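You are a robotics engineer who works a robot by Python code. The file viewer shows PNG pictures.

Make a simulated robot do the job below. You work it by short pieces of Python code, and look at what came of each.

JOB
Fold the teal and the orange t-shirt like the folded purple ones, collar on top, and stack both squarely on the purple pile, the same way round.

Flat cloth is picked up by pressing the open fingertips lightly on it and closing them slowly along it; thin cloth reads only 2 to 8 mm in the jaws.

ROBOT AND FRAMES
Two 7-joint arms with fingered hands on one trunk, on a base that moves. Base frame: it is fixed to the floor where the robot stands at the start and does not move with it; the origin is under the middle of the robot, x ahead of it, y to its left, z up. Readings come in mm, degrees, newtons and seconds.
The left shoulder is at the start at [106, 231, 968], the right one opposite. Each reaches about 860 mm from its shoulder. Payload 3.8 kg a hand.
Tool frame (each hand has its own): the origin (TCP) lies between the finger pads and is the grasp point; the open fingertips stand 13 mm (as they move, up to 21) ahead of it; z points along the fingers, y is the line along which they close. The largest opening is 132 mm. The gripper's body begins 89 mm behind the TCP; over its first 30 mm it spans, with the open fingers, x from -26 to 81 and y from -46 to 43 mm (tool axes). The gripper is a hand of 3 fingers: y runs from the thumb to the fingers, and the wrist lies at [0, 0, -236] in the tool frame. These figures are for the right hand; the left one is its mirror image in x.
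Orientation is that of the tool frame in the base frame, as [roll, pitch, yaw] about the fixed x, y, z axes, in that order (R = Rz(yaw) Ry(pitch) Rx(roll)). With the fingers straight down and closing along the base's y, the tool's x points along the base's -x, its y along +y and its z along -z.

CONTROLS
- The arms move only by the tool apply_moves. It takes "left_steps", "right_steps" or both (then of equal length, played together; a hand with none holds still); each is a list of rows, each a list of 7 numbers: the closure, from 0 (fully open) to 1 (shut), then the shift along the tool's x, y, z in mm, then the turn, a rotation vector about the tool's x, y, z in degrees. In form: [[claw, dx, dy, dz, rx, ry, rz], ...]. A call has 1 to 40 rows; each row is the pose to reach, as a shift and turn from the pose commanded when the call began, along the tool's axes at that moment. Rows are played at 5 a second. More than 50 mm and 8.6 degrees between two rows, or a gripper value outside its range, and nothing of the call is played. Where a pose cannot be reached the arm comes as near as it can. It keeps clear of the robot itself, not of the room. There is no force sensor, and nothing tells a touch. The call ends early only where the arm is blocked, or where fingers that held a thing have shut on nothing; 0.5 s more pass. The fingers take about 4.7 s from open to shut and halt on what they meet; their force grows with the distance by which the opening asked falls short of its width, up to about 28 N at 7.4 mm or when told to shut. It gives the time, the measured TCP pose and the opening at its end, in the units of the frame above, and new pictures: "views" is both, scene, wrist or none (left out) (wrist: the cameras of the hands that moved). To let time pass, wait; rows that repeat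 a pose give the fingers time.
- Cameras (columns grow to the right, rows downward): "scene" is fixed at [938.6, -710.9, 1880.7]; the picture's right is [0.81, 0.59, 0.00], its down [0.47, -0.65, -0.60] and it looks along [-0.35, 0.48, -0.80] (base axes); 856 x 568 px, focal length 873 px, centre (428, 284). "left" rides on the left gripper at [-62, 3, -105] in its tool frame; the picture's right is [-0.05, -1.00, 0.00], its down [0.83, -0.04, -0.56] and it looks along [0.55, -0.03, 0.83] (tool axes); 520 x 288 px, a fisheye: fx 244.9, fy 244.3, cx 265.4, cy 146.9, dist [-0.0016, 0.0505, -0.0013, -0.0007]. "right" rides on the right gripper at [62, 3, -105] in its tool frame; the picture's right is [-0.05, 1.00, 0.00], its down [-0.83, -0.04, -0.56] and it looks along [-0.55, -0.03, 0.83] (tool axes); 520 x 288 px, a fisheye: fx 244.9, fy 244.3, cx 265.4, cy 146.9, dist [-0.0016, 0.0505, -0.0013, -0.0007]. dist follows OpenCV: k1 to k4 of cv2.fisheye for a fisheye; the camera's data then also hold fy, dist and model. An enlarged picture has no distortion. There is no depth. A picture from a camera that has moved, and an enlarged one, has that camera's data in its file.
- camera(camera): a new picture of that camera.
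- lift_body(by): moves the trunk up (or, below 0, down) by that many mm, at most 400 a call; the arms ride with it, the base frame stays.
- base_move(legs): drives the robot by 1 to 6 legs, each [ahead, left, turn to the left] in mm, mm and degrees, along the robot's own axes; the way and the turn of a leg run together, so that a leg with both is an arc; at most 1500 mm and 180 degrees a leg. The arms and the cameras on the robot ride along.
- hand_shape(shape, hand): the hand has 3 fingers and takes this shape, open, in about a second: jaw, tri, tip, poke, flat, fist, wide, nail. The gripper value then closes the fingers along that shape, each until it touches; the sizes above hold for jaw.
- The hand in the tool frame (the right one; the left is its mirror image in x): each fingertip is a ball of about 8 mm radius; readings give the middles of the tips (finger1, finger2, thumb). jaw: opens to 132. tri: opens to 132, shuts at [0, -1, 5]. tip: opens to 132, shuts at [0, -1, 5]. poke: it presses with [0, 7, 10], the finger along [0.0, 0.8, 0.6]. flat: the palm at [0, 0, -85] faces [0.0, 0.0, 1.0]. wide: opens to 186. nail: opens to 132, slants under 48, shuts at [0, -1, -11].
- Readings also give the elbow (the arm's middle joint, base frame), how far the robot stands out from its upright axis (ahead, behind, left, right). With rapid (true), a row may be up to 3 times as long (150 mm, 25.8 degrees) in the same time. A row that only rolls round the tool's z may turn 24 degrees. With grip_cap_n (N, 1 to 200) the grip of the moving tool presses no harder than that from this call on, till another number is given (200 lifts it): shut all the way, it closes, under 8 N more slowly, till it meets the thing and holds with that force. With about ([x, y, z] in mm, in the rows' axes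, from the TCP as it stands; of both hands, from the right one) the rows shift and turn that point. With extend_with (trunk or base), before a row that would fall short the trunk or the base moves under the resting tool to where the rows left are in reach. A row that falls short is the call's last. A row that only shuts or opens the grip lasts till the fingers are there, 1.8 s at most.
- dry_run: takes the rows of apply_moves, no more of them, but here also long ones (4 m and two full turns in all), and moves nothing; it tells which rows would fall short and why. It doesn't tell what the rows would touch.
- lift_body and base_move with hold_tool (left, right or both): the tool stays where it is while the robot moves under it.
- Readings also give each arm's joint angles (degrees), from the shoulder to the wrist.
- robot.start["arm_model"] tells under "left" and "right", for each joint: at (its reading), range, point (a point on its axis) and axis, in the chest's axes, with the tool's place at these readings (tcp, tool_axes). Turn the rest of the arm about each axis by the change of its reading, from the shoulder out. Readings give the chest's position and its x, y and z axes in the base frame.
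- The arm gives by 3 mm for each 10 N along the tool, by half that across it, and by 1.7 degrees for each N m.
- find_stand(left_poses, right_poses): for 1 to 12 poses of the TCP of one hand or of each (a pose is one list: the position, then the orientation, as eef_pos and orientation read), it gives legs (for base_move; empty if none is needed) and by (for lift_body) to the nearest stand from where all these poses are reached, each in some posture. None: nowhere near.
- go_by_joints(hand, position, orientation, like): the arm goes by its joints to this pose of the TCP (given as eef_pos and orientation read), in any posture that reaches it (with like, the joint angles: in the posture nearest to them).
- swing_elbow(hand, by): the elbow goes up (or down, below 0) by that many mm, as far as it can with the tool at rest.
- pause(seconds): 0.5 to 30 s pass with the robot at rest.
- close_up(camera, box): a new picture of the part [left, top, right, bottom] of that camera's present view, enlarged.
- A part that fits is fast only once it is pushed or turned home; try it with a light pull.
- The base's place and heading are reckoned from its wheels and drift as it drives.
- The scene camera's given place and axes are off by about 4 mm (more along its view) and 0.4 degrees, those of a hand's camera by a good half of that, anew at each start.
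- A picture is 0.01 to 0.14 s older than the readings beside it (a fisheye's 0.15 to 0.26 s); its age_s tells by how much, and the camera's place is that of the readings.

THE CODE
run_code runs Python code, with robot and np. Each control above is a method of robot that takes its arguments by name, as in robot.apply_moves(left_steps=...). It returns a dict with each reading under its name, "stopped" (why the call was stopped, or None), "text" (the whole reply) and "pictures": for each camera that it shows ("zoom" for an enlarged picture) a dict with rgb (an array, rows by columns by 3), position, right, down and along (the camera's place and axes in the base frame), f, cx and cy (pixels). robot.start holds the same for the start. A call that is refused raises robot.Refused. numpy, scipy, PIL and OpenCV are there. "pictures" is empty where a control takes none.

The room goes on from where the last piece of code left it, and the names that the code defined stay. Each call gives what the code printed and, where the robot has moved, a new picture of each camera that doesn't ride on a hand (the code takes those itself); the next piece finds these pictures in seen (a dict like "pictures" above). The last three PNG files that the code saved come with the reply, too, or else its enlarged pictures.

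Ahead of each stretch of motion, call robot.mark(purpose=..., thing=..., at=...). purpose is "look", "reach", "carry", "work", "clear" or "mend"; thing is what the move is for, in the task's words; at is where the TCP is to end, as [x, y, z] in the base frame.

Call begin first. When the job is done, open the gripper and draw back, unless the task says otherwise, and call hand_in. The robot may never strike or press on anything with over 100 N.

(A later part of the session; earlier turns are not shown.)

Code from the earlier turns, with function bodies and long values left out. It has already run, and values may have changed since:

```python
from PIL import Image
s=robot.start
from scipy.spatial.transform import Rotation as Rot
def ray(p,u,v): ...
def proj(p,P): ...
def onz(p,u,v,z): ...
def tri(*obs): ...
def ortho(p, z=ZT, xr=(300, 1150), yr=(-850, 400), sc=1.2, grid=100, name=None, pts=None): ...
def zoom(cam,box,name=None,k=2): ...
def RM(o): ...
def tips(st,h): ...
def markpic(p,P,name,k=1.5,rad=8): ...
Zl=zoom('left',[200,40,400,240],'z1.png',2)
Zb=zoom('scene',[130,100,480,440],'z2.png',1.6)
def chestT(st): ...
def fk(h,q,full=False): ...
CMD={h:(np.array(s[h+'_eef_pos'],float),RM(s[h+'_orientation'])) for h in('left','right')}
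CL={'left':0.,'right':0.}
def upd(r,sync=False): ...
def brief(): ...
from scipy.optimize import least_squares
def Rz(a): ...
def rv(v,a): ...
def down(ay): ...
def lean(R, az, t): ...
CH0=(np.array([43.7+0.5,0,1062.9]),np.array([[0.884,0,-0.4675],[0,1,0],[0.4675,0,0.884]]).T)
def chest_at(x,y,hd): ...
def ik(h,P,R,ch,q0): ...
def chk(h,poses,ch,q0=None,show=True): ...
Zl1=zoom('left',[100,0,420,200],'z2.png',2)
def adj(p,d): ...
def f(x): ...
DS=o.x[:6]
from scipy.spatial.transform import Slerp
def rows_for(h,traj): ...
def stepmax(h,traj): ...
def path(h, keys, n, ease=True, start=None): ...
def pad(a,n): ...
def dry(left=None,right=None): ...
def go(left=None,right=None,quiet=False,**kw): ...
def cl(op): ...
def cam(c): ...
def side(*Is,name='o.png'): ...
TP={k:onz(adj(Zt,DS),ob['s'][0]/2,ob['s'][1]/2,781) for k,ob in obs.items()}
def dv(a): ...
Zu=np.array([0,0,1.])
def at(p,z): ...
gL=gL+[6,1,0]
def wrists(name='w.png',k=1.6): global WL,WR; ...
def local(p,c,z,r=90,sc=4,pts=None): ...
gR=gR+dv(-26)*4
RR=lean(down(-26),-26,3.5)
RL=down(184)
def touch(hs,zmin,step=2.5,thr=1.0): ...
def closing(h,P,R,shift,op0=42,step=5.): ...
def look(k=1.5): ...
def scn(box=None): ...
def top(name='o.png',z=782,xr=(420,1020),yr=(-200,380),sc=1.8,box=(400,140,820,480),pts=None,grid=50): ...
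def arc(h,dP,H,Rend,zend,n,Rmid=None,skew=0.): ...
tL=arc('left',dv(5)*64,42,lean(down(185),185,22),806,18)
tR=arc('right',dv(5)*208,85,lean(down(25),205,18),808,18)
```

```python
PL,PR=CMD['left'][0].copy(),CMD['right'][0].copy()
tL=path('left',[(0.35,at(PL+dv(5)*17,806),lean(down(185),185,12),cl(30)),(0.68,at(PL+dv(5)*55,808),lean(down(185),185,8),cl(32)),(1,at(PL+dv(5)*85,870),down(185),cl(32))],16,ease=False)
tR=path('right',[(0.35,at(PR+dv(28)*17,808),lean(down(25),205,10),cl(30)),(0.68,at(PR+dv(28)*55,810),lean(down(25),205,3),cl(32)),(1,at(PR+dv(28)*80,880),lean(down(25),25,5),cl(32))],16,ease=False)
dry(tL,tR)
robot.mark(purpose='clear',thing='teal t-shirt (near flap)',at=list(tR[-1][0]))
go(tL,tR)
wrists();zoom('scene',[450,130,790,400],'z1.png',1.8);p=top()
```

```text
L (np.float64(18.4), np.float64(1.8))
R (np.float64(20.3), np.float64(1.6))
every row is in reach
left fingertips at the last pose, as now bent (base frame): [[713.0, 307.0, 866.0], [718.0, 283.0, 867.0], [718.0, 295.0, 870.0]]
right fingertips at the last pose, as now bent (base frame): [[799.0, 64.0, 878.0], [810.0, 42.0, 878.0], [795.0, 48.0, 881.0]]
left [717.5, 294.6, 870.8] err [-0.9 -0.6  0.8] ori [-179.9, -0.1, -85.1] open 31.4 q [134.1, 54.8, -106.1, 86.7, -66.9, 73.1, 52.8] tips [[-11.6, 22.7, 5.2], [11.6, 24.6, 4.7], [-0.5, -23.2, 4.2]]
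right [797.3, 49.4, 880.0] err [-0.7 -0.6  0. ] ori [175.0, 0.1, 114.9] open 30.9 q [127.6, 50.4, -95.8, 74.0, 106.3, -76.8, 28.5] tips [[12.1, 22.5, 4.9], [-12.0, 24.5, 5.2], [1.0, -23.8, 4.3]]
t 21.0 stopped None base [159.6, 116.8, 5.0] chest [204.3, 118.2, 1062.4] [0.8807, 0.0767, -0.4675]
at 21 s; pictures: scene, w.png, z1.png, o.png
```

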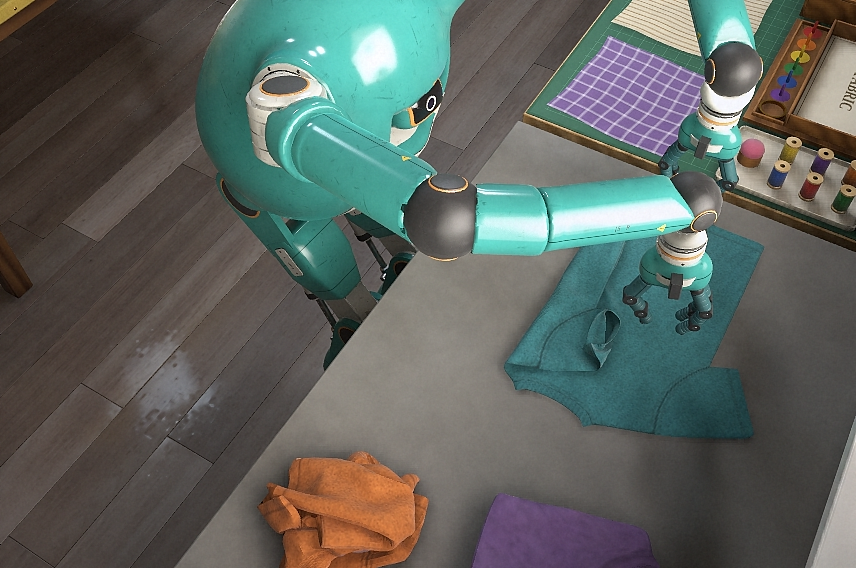

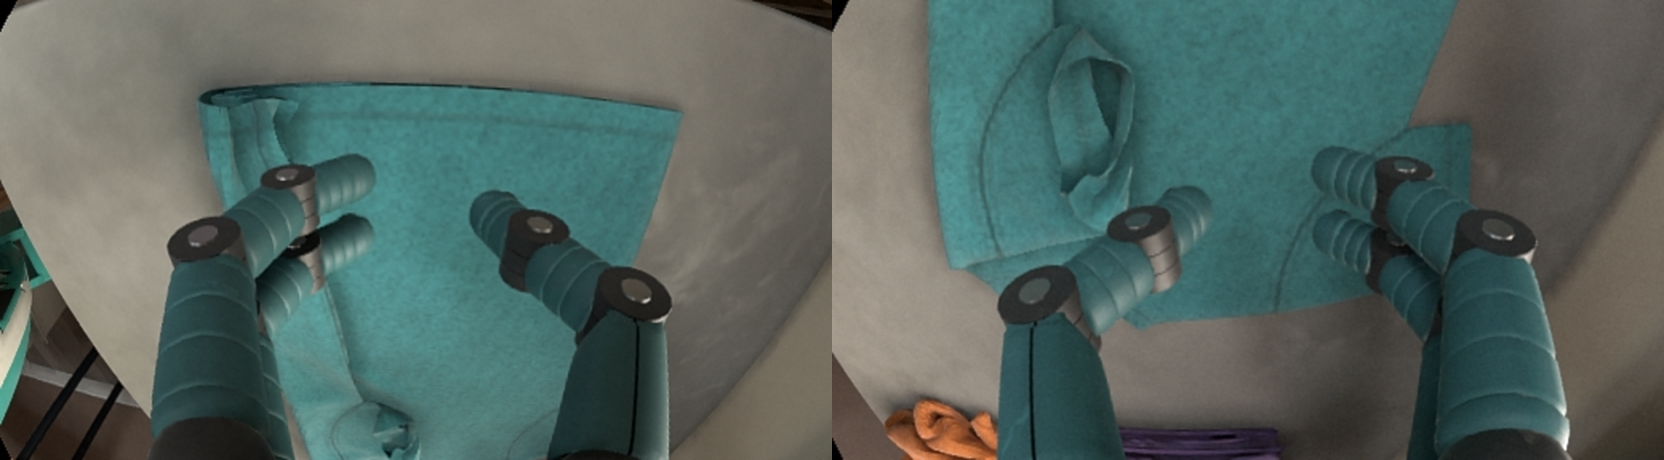

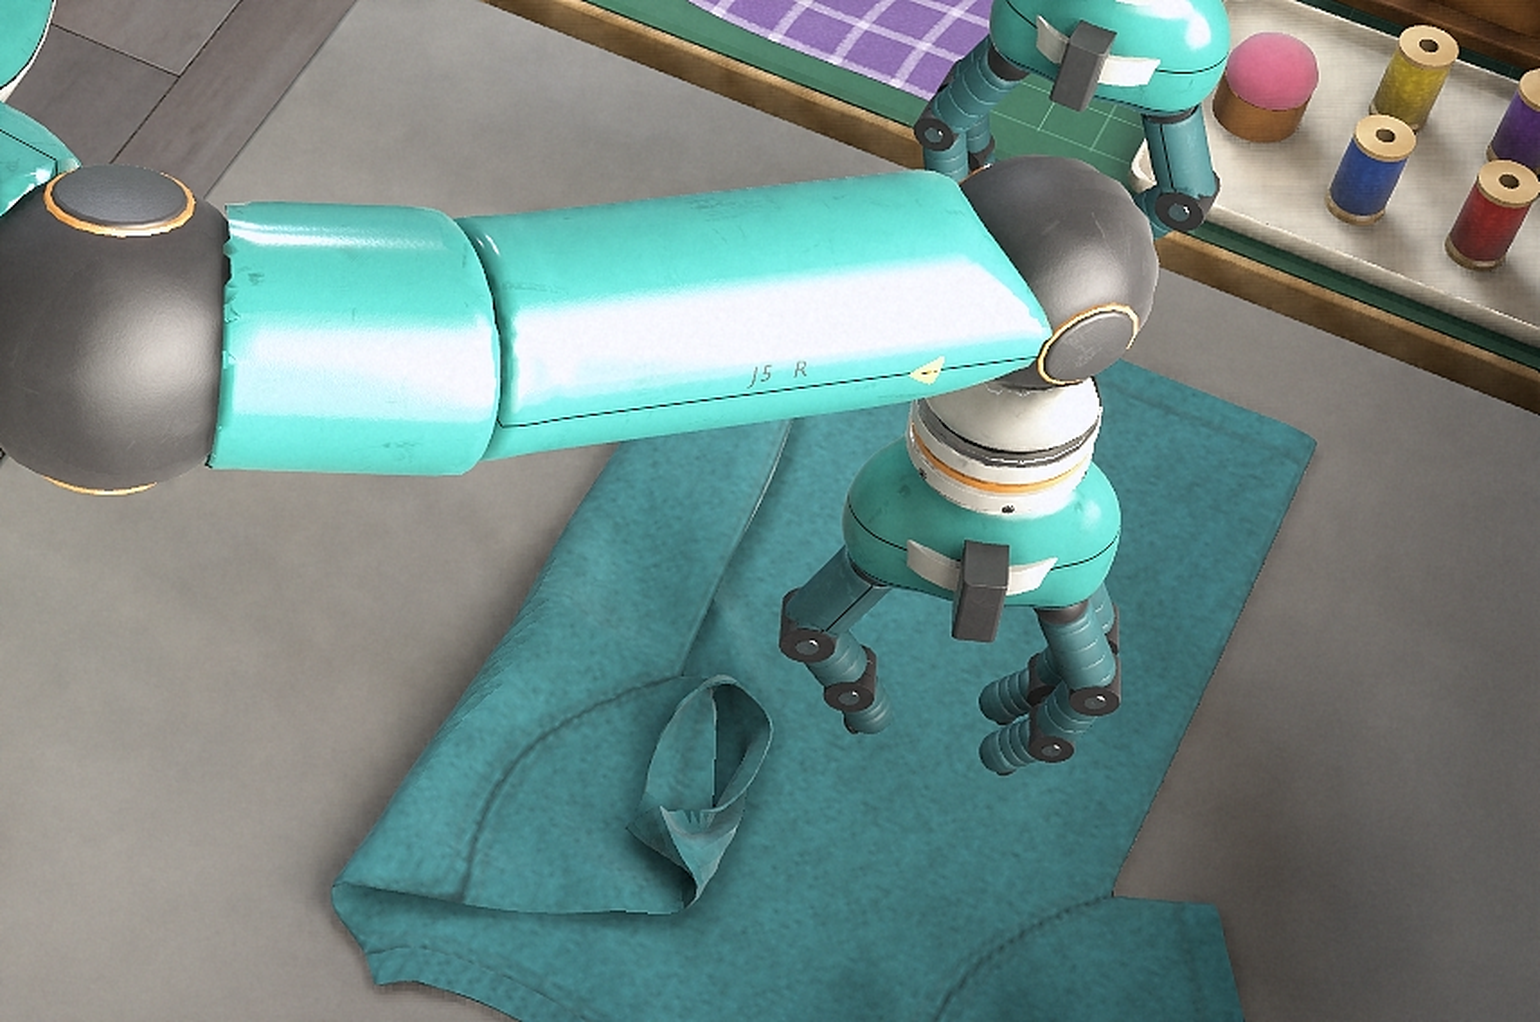

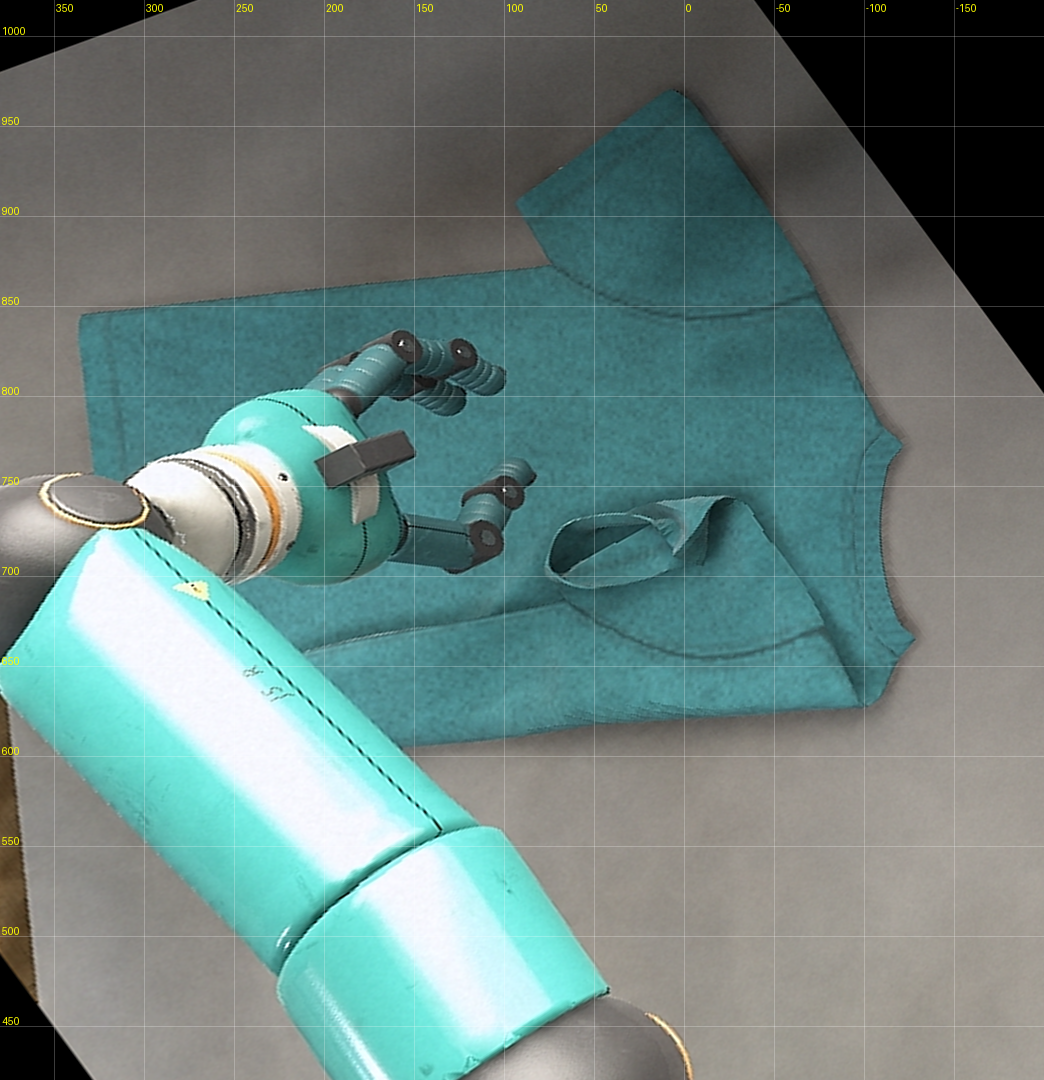

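```python
A=zoom('left',[105,35,215,145],'z1.png',1.8);B=zoom('right',[100,5,250,155],'z2.png',1.8);Cc=zoom('scene',[545,290,675,385],'z3.png',1.3)
```

```text
at 21 s; pictures: z1.png, z2.png, z3.png
```

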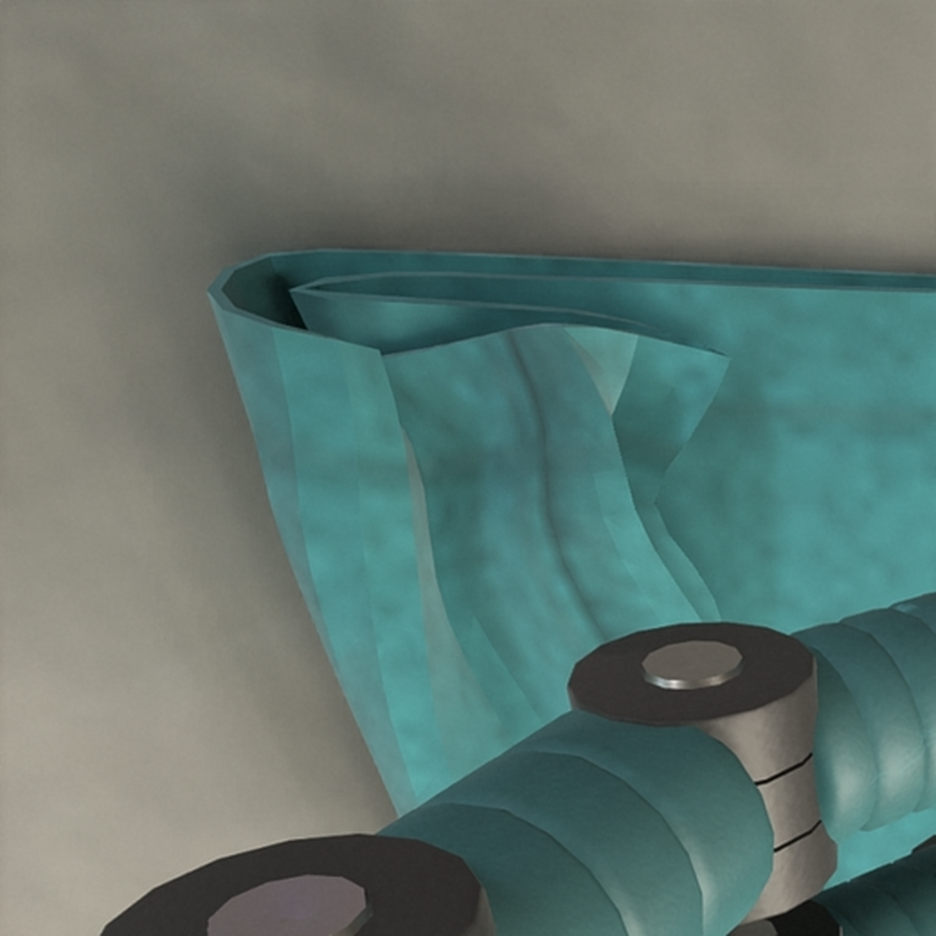

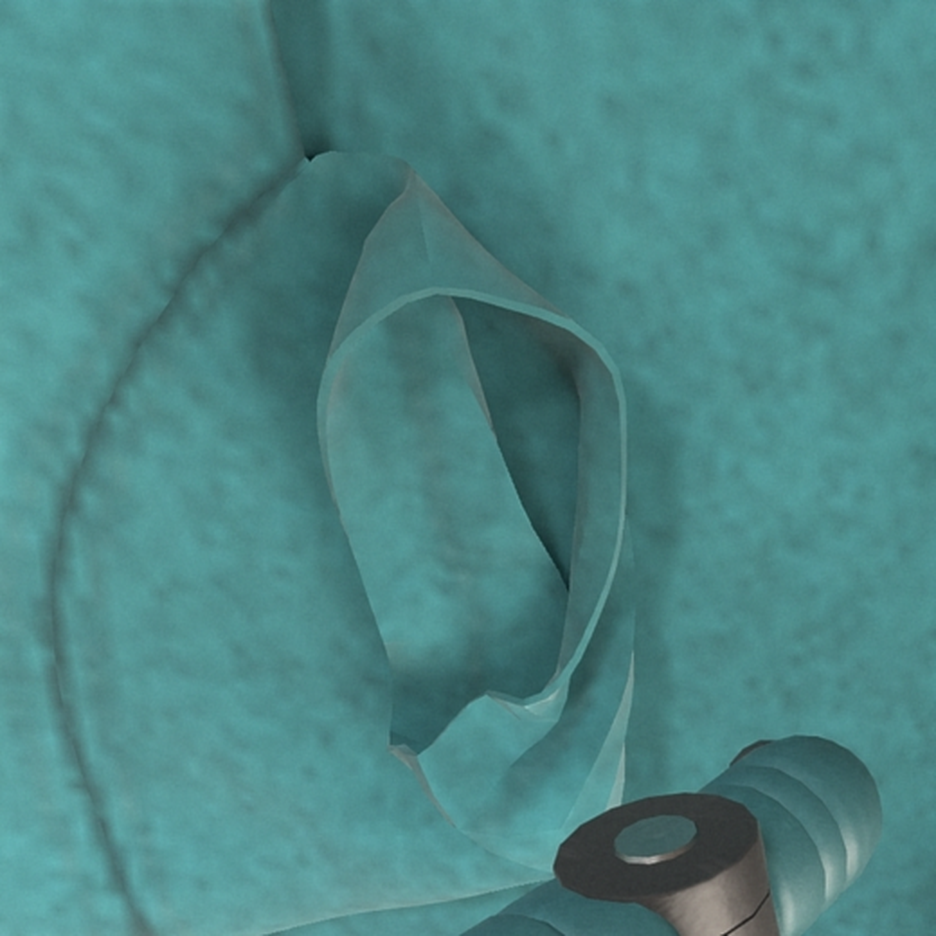

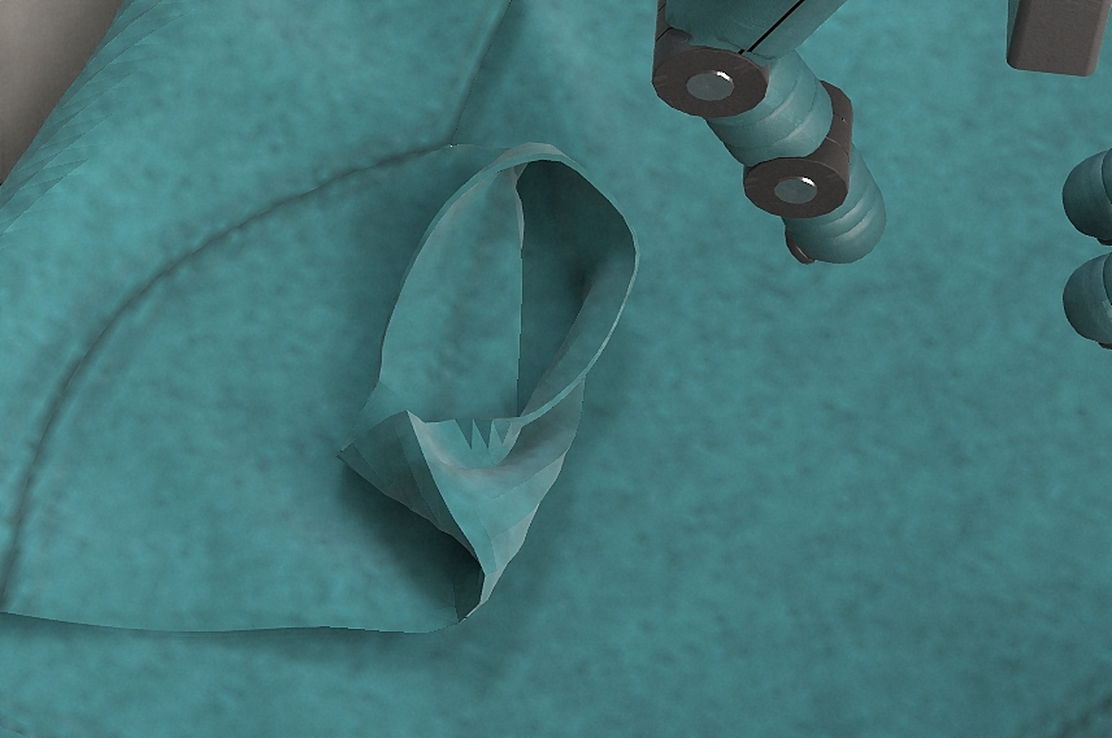

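```python
C2=adj(Cc,DS)
for n,b,c in [('armpit',(308,158),(452,145)),('peak',(487,693),(408,411)),('tip',(390,745),(340,455)),('junc',(545,697),(522,420)),('end',(440,290),(520,152)),('seam',(150,930),(3,610)),('bend',(555,878),(462,622)),('farrim',(622,420),(635,250)),('nearrim',(330,490),(392,320))]:
    print(n,tri((B,b[0]/1.8,b[1]/1.8),(C2,c[0]/1.3,c[1]/1.3)))
side(local(A,(620,290),786,70,5),local(B,(720,10),795,70,5))
```

```text
armpit (array([687.1,  68.5, 778.1]), [0.3, 0.3])
peak (array([720.7,  -1.9, 793.3]), [6.0, 6.0])
tip (array([710.7, -17.5, 792.9]), [1.6, 1.6])
junc (array([735.9,   5.1, 800.5]), [1.5, 1.5])
end (array([707.2,  61.5, 795.7]), [4.7, 4.7])
seam (array([672.6, -79.6, 785.8]), [1.5, 1.5])
bend (array([745.4, -36.1, 793.7]), [0.8, 0.8])
farrim (array([736.2,  53.4, 798.5]), [3.8, 3.8])
nearrim (array([697.8,  22. , 783.8]), [1.7, 1.7])
at 21 s; pictures: o.png
```

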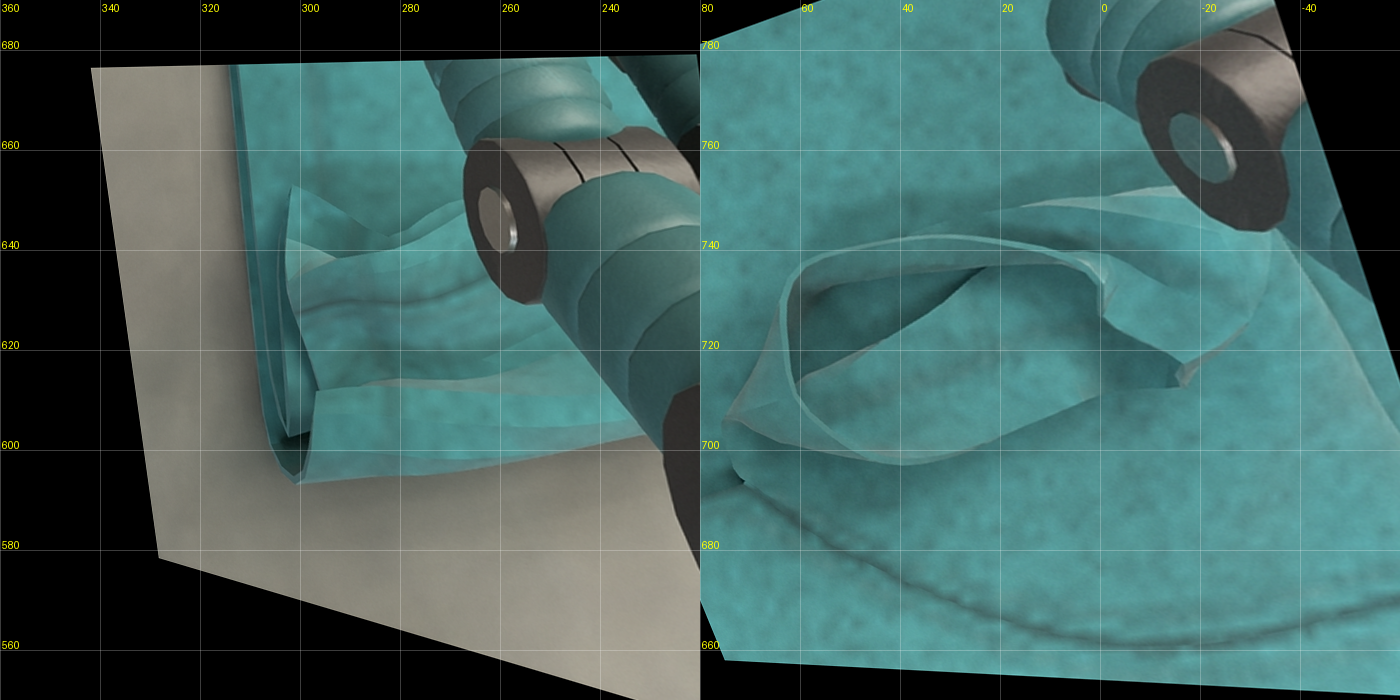

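```python
Rs=lean(down(27),27,10)
a=np.array([714,12,0.]);b=a+dv(27)*105
t1=path('right',[(0.6,at(a+dv(27)*8,845),Rs,cl(50)),(1,at(a,807),Rs,cl(50))],8)
t2=path('right',[(1,at(b,805),Rs,cl(50))],10,start=t1[-1])
dry(None,t1+t2)
robot.mark(purpose='mend',thing='teal t-shirt (smooth the curled cuff)',at=list(at(b,805)))
go(None,t1+t2)
wrists();zoom('scene',[480,240,760,430],'z1.png',1.6)
```

```text
R (np.float64(23.3), np.float64(1.4))
every row is in reach
right fingertips at the last pose, as now bent (base frame): [[822.0, 81.0, 804.0], [834.0, 60.0, 804.0], [787.0, 49.0, 797.0]]
left [717.7, 295.0, 870.3] err [-0.7 -0.2  0.3] ori [-179.9, -0.1, -85.2] open 31.4 q [134.6, 54.6, -107.3, 86.6, -66.3, 72.4, 52.4] tips [[-11.6, 22.7, 5.2], [11.6, 24.6, 4.7], [-0.5, -23.2, 4.2]]
right [806.8, 59.5, 806.1] err [-0.8 -0.2  1.1] ori [170.3, 0.1, 116.8] open 49.8 q [121.1, 48.9, -97.9, 76.5, 99.5, -65.1, 30.5] tips [[12.1, 32.2, 4.7], [-11.5, 32.5, 5.3], [-0.1, -33.2, 3.9]]
t 25.0 stopped None base [159.6, 116.8, 5.0] chest [204.2, 118.3, 1063.2] [0.8813, 0.0766, -0.4664]
at 25 s; pictures: scene, w.png, z1.png
```

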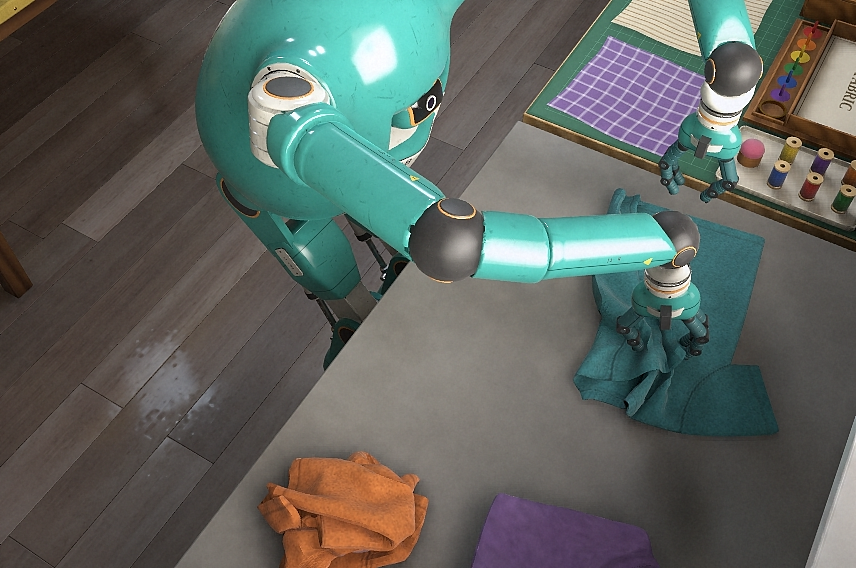

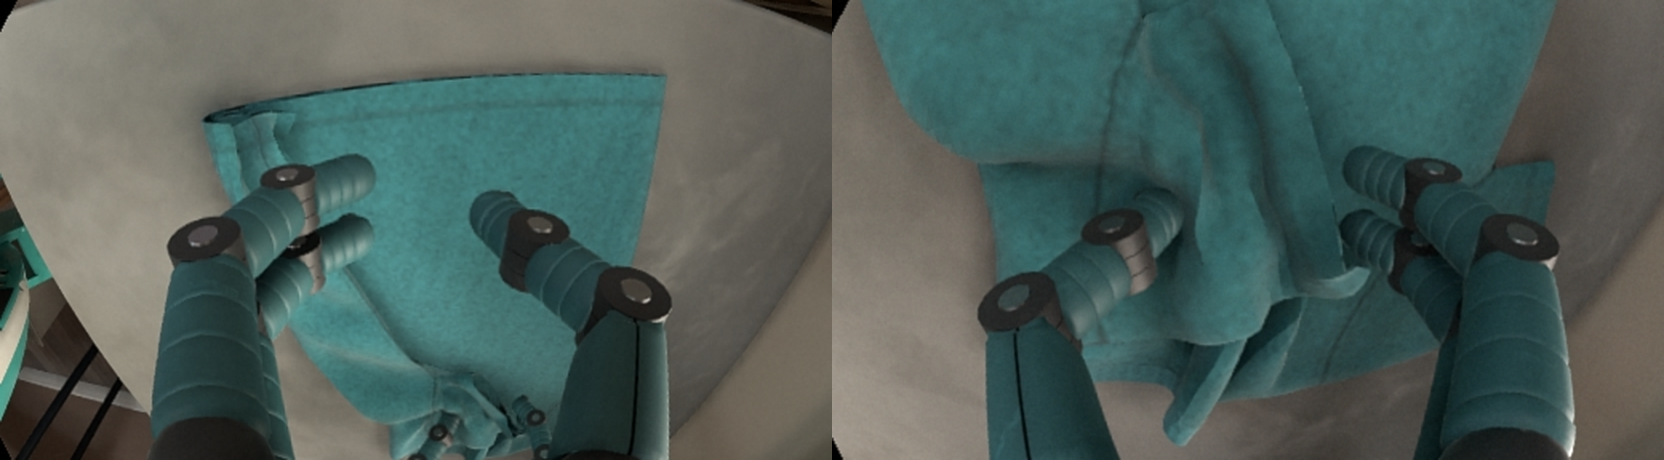

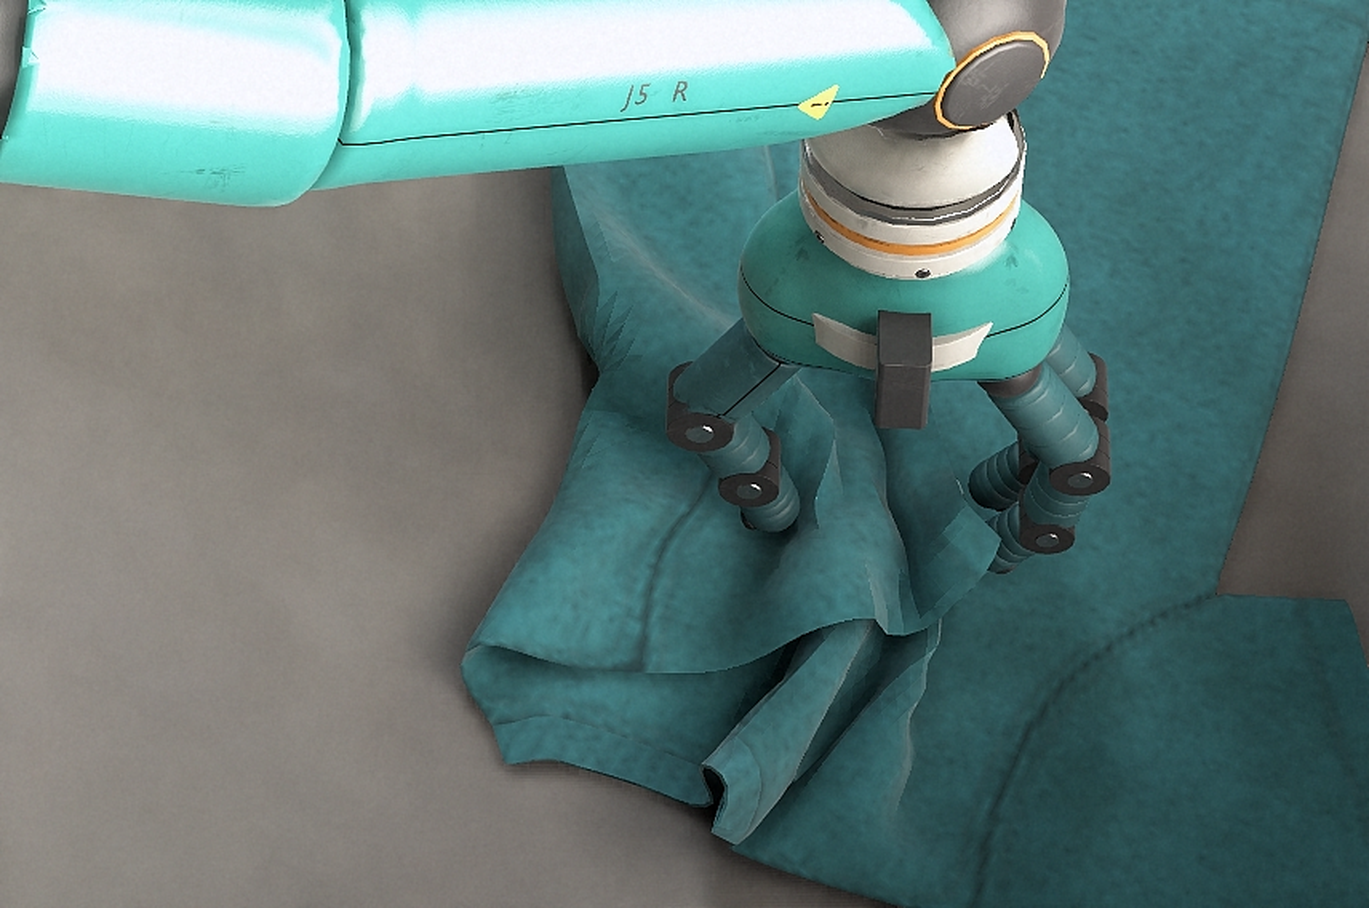

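```python
t1=path('right',[(1,at(a-dv(27)*5,804.5),Rs,cl(50))],14)
robot.mark(purpose='mend',thing='teal t-shirt (draw the bunched shoulder back)',at=list(t1[-1][0]))
go(None,t1)
wrists();zoom('scene',[480,240,790,450],'z1.png',1.6);p=top()
```

```text
left [718.0, 295.1, 870.3] err [-0.4 -0.1  0.3] ori [-179.9, -0.1, -85.2] open 31.4 q [134.7, 54.7, -107.2, 86.7, -66.2, 72.5, 52.4] tips [[-11.6, 22.7, 5.2], [11.6, 24.6, 4.7], [-0.5, -23.2, 4.2]]
right [708.8, 9.9, 805.3] err [-0.7  0.2  0.8] ori [170.2, 0.1, 116.7] open 50.0 q [123.3, 65.3, -101.0, 107.4, 91.0, -62.0, 46.6] tips [[12.1, 32.2, 4.7], [-11.5, 32.5, 5.3], [-0.1, -33.2, 3.9]]
t 28.4 stopped None base [159.6, 116.8, 5.0] chest [204.6, 118.4, 1062.6] [0.8807, 0.0766, -0.4675]
at 29 s; pictures: scene, w.png, z1.png, o.png
```

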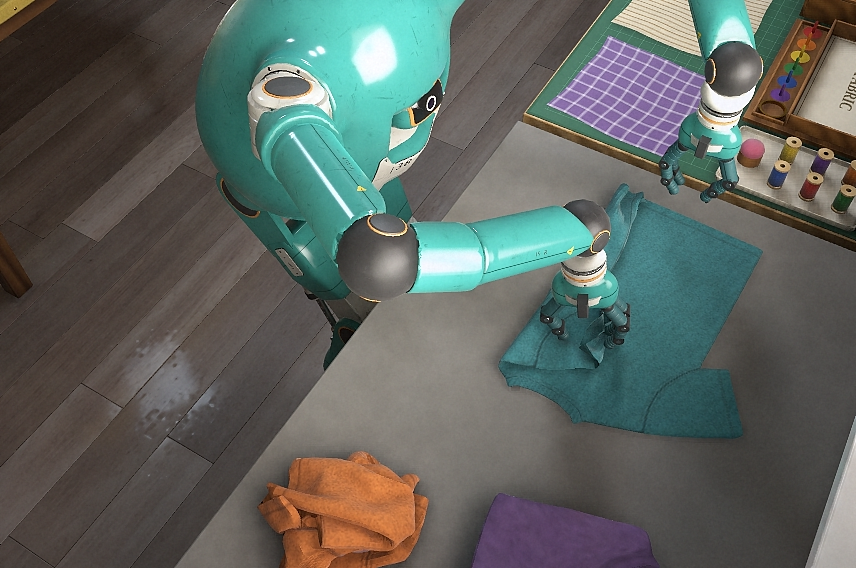

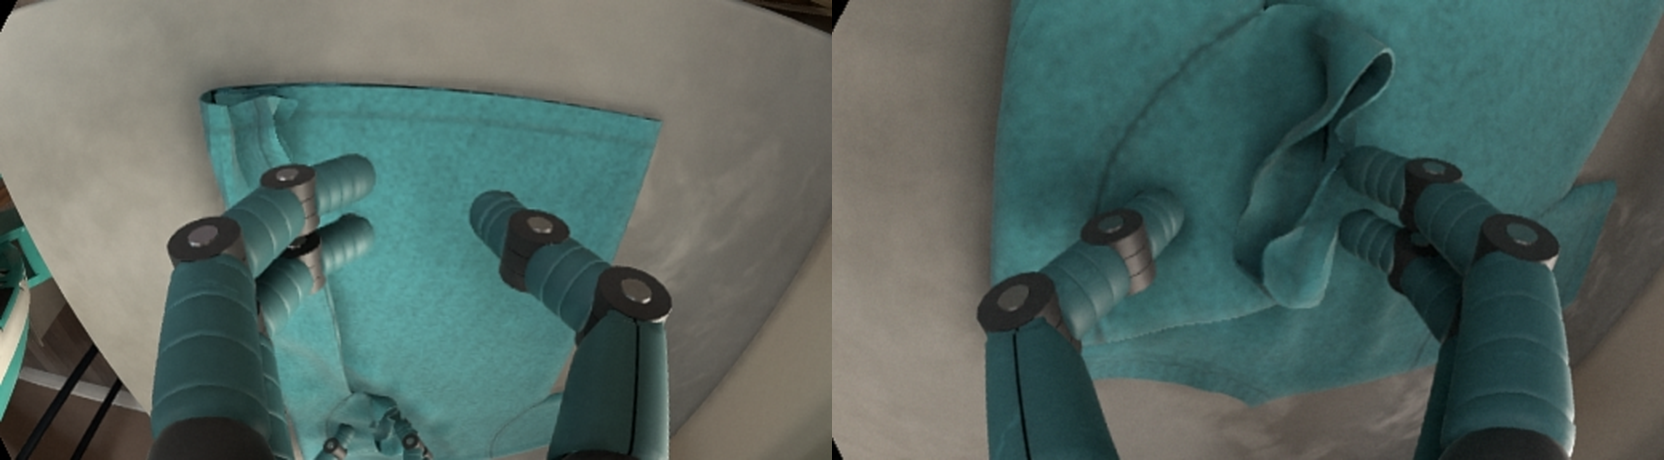

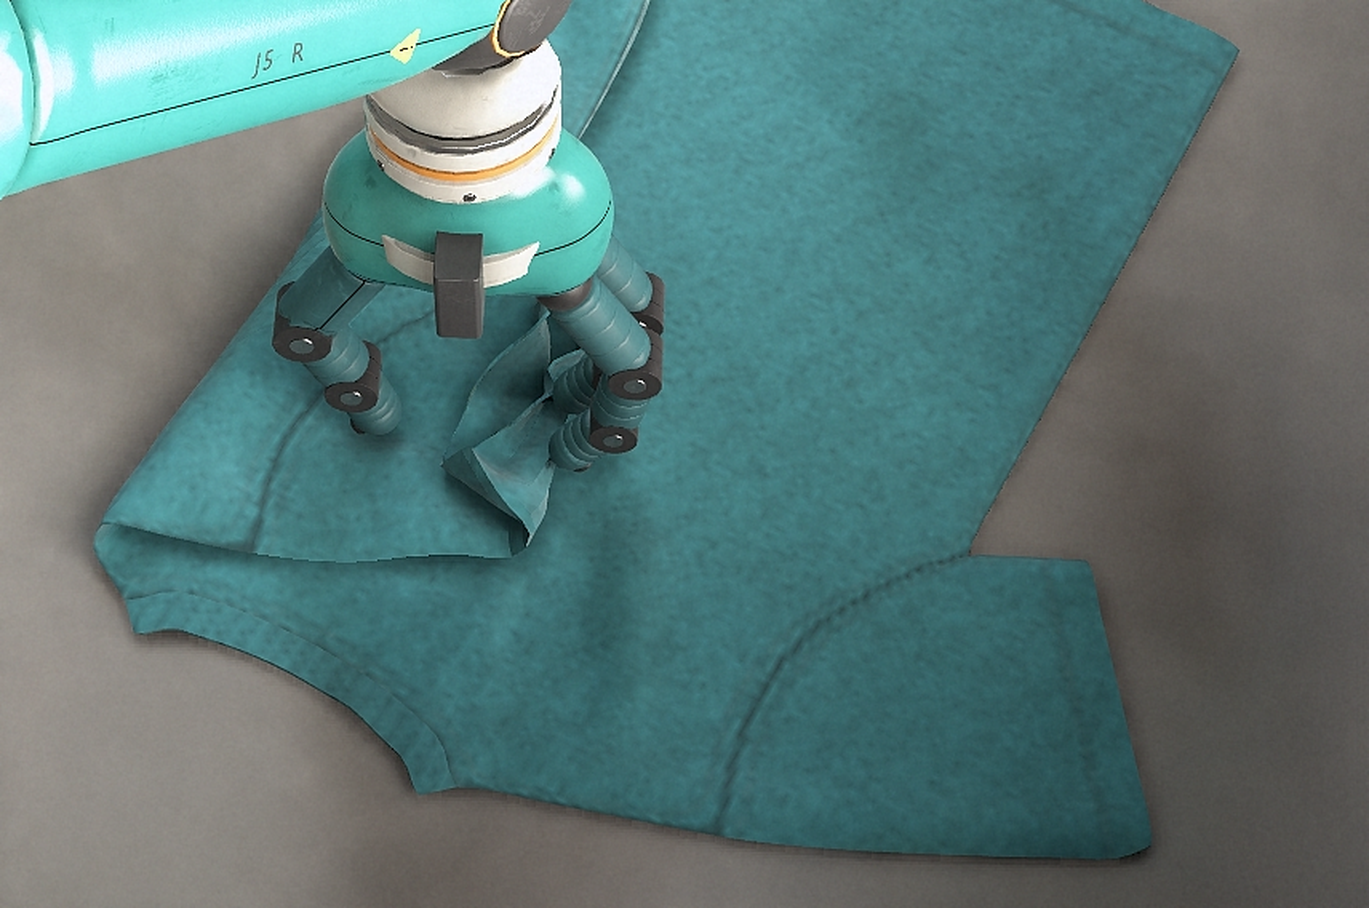

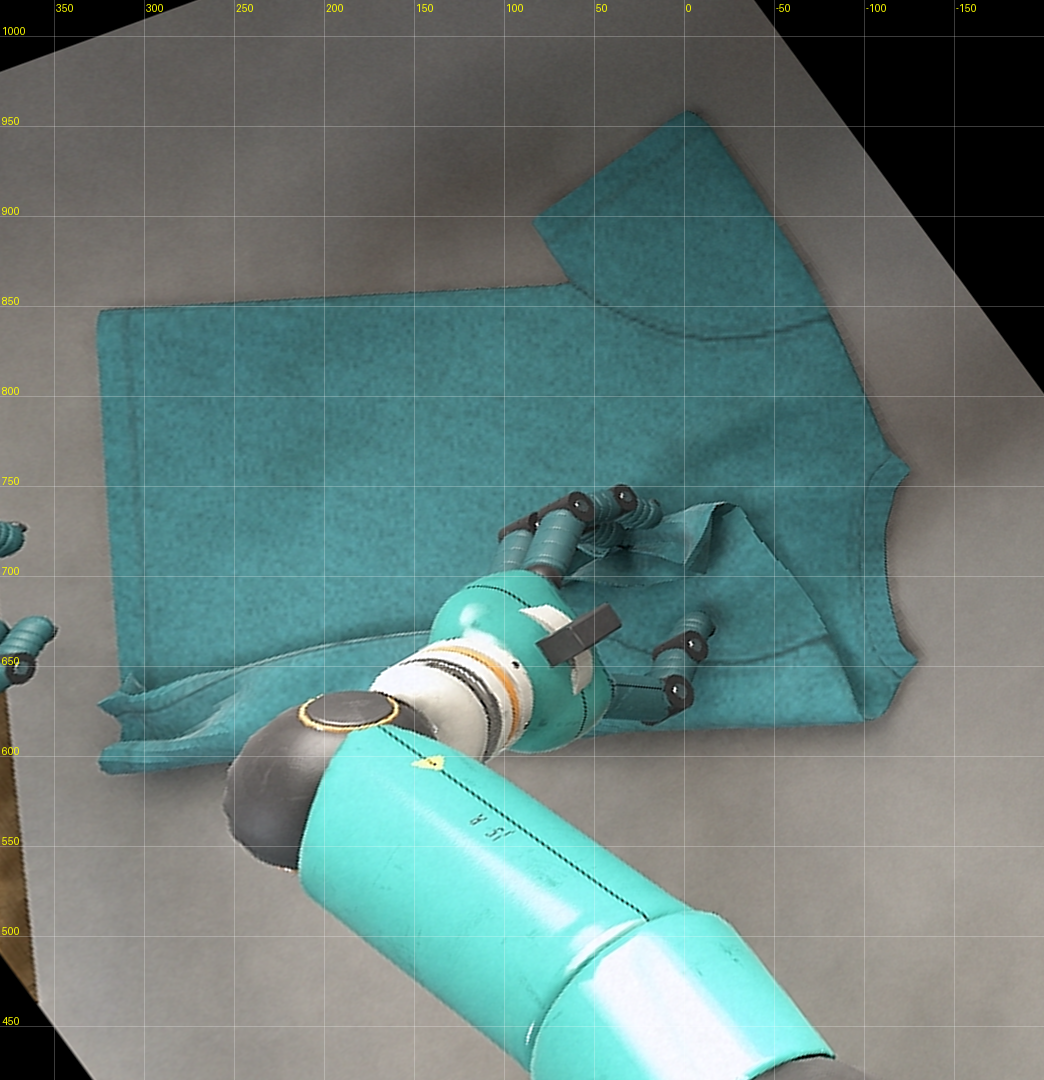

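```python
def spread_pose(T,az,op,zt,dz=3.,thumb_first=True):
    # thumb ball fixed at T (height zt); fingers toward az, dz higher
    half=op/2+8.4;ln=np.degrees(np.arcsin((dz+1.3)/(2*half)))
    R=lean(down(az),az,ln);P=at(T,zt)-R@np.array([0,-half,3.9]);return (P,R,cl(op))
T=np.array([664,-12,0.])
p0=spread_pose(T,22,12,795)
t1=path('right',[(0.3,CMD['right'][0]+Zu*28,Rs,cl(48)),(0.72,p0[0]+Zu*28,p0[1],cl(14)),(1,p0[0],p0[1],cl(12))],14,ease=False)
t2=[spread_pose(T,22,o,795) for o in np.arange(17,108,5.)]
dry(None,t1+t2)
robot.mark(purpose='mend',thing='teal t-shirt (smooth the curled cuff)',at=list(t2[-1][0]))
go(None,t1+t2)
wrists();zoom('scene',[480,240,790,450],'z1.png',1.6)
```

```text
R (np.float64(9.7), np.float64(1.3))
every row is in reach
right fingertips at the last pose, as now bent (base frame): [[747.0, 34.0, 797.0], [756.0, 12.0, 797.0], [689.0, -2.0, 796.0]]
left [718.0, 295.1, 870.3] err [-0.4 -0.1  0.3] ori [-179.9, -0.1, -85.2] open 31.4 q [135.0, 54.8, -107.2, 86.7, -66.2, 72.7, 52.5] tips [[-11.6, 22.7, 5.2], [11.6, 24.6, 4.7], [-0.5, -23.2, 4.2]]
right [720.9, 11.2, 801.4] err [-0.3  0.1  0.4] ori [177.8, 0.0, 112.1] open 107.2 q [123.5, 59.9, -101.1, 96.6, 100.2, -67.9, 42.8] tips [[12.1, 61.1, 6.1], [-12.1, 60.9, 5.2], [-0.2, -66.3, 2.6]]
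t 35.6 stopped None base [159.6, 116.8, 5.0] chest [205.1, 118.5, 1061.1] [0.8795, 0.0765, -0.4697]
at 36 s; pictures: scene, w.png, z1.png
```

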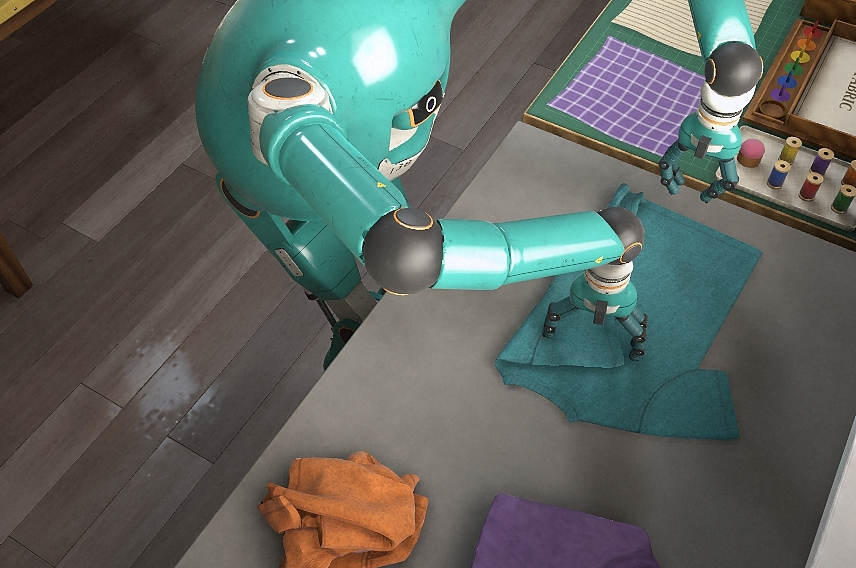

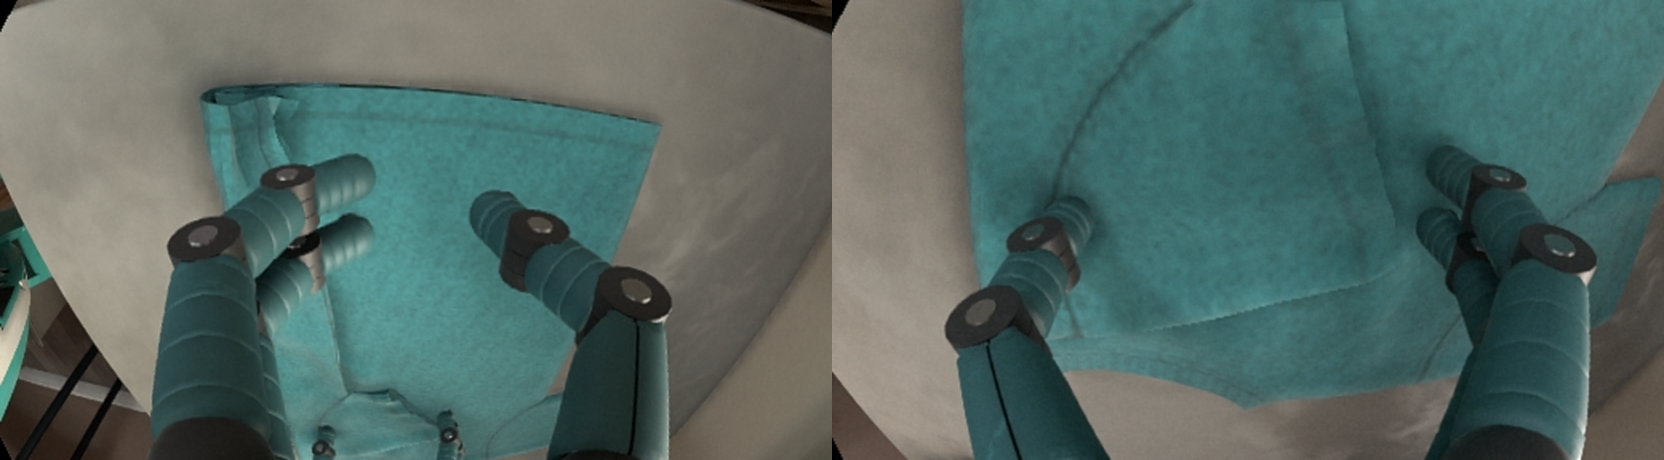

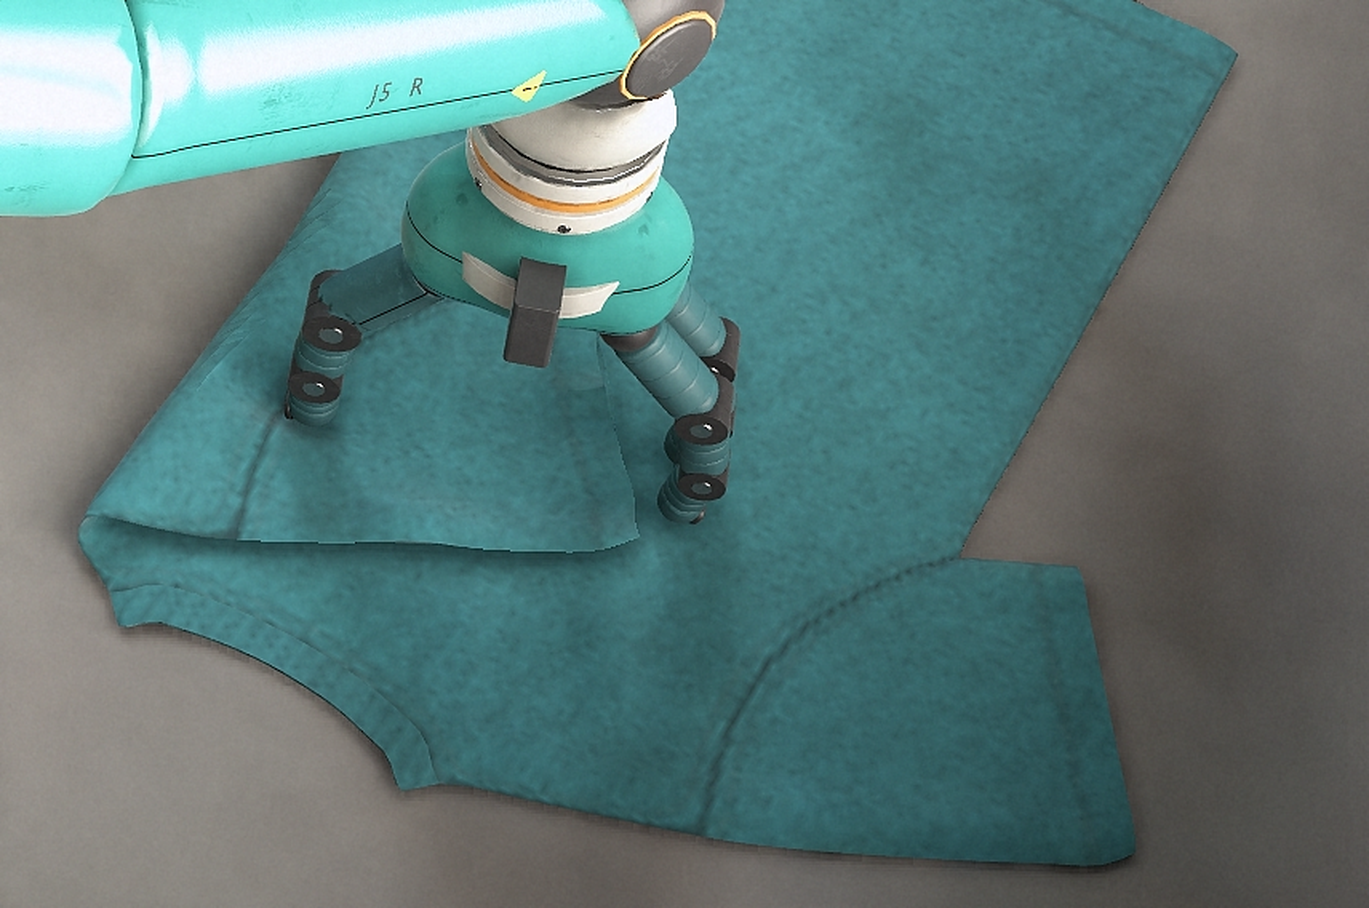

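```python
o,d=ray(Zl1,645/2,699/2)
for z in (1000,950,900,850,800,780): print('lifted sil',(o+d*(z-o[2])/d[2]).round())
c0,C0=chestT(s);o,d=ray(Zl,245,303)
for z in (850,800,750,700,650):
    P=o+d*(z-o[2])/d[2]; print('start sil in lifted frame',(CH0[0]+CH0[1]@C0.T@(P-c0)).round())
# sphere fit to silhouettes, chest frame
c1,C1=np.array([43.7,0.1,1062.9]),CH0[1]
sil=[(Zl,c0,C0,[(u/2,v/2) for u,v in[(150,845),(175,765),(240,690),(315,642),(400,620),(490,605),(600,628),(705,685),(800,765),(840,835)]]),
     (Zl1,c1,C1,[(u/2,v/2) for u,v in[(442,850),(460,785),(500,740),(580,707),(645,699),(710,718),(790,775),(830,830)]]),
     (Zb,c0,C0,[(u/1.6,v/1.6) for u,v in[(330,385),(400,397),(480,390),(560,360),(650,315),(705,255),(745,170)]])]
rays=[(Cc_.T@(ray(p,u,v)[0]-cc),Cc_.T@ray(p,u,v)[1]) for p,cc,Cc_,pts in sil for u,v in pts]
def f(x): return [np.linalg.norm(np.cross(np.array([x[0],0,x[1]])-o,d))-x[2] for o,d in rays]
o=least_squares(f,[0,-100,200]);print(o.x,o.fun.round());print('centre',CH0[0]+CH0[1]@np.array([o.x[0],0,o.x[1]]))
p=top()
```

```text
lifted sil [ 269.   32. 1000.]
lifted sil [234.  19. 950.]
lifted sil [200.   6. 900.]
lifted sil [165.  -6. 850.]
lifted sil [131. -19. 800.]
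lifted sil [117. -24. 780.]
start sil in lifted frame [229.  31. 987.]
start sil in lifted frame [200.  19. 932.]
start sil in lifted frame [171.   7. 878.]
start sil in lifted frame [142.  -5. 824.]
start sil in lifted frame [113. -17. 769.]
[  -9.47984784 -180.36932978  210.28754905] [-17.  -7.  -6.  -5.  -8.  -1.   0.   2.   9.   8. -19.  -7.  -4.  -7.
   0.   2.   8.  13.  19.  15.   9.  -0.   1.  -1.  -5.]
centre [-48.50284716   0.         907.88534134]
at 36 s; pictures: o.png
```

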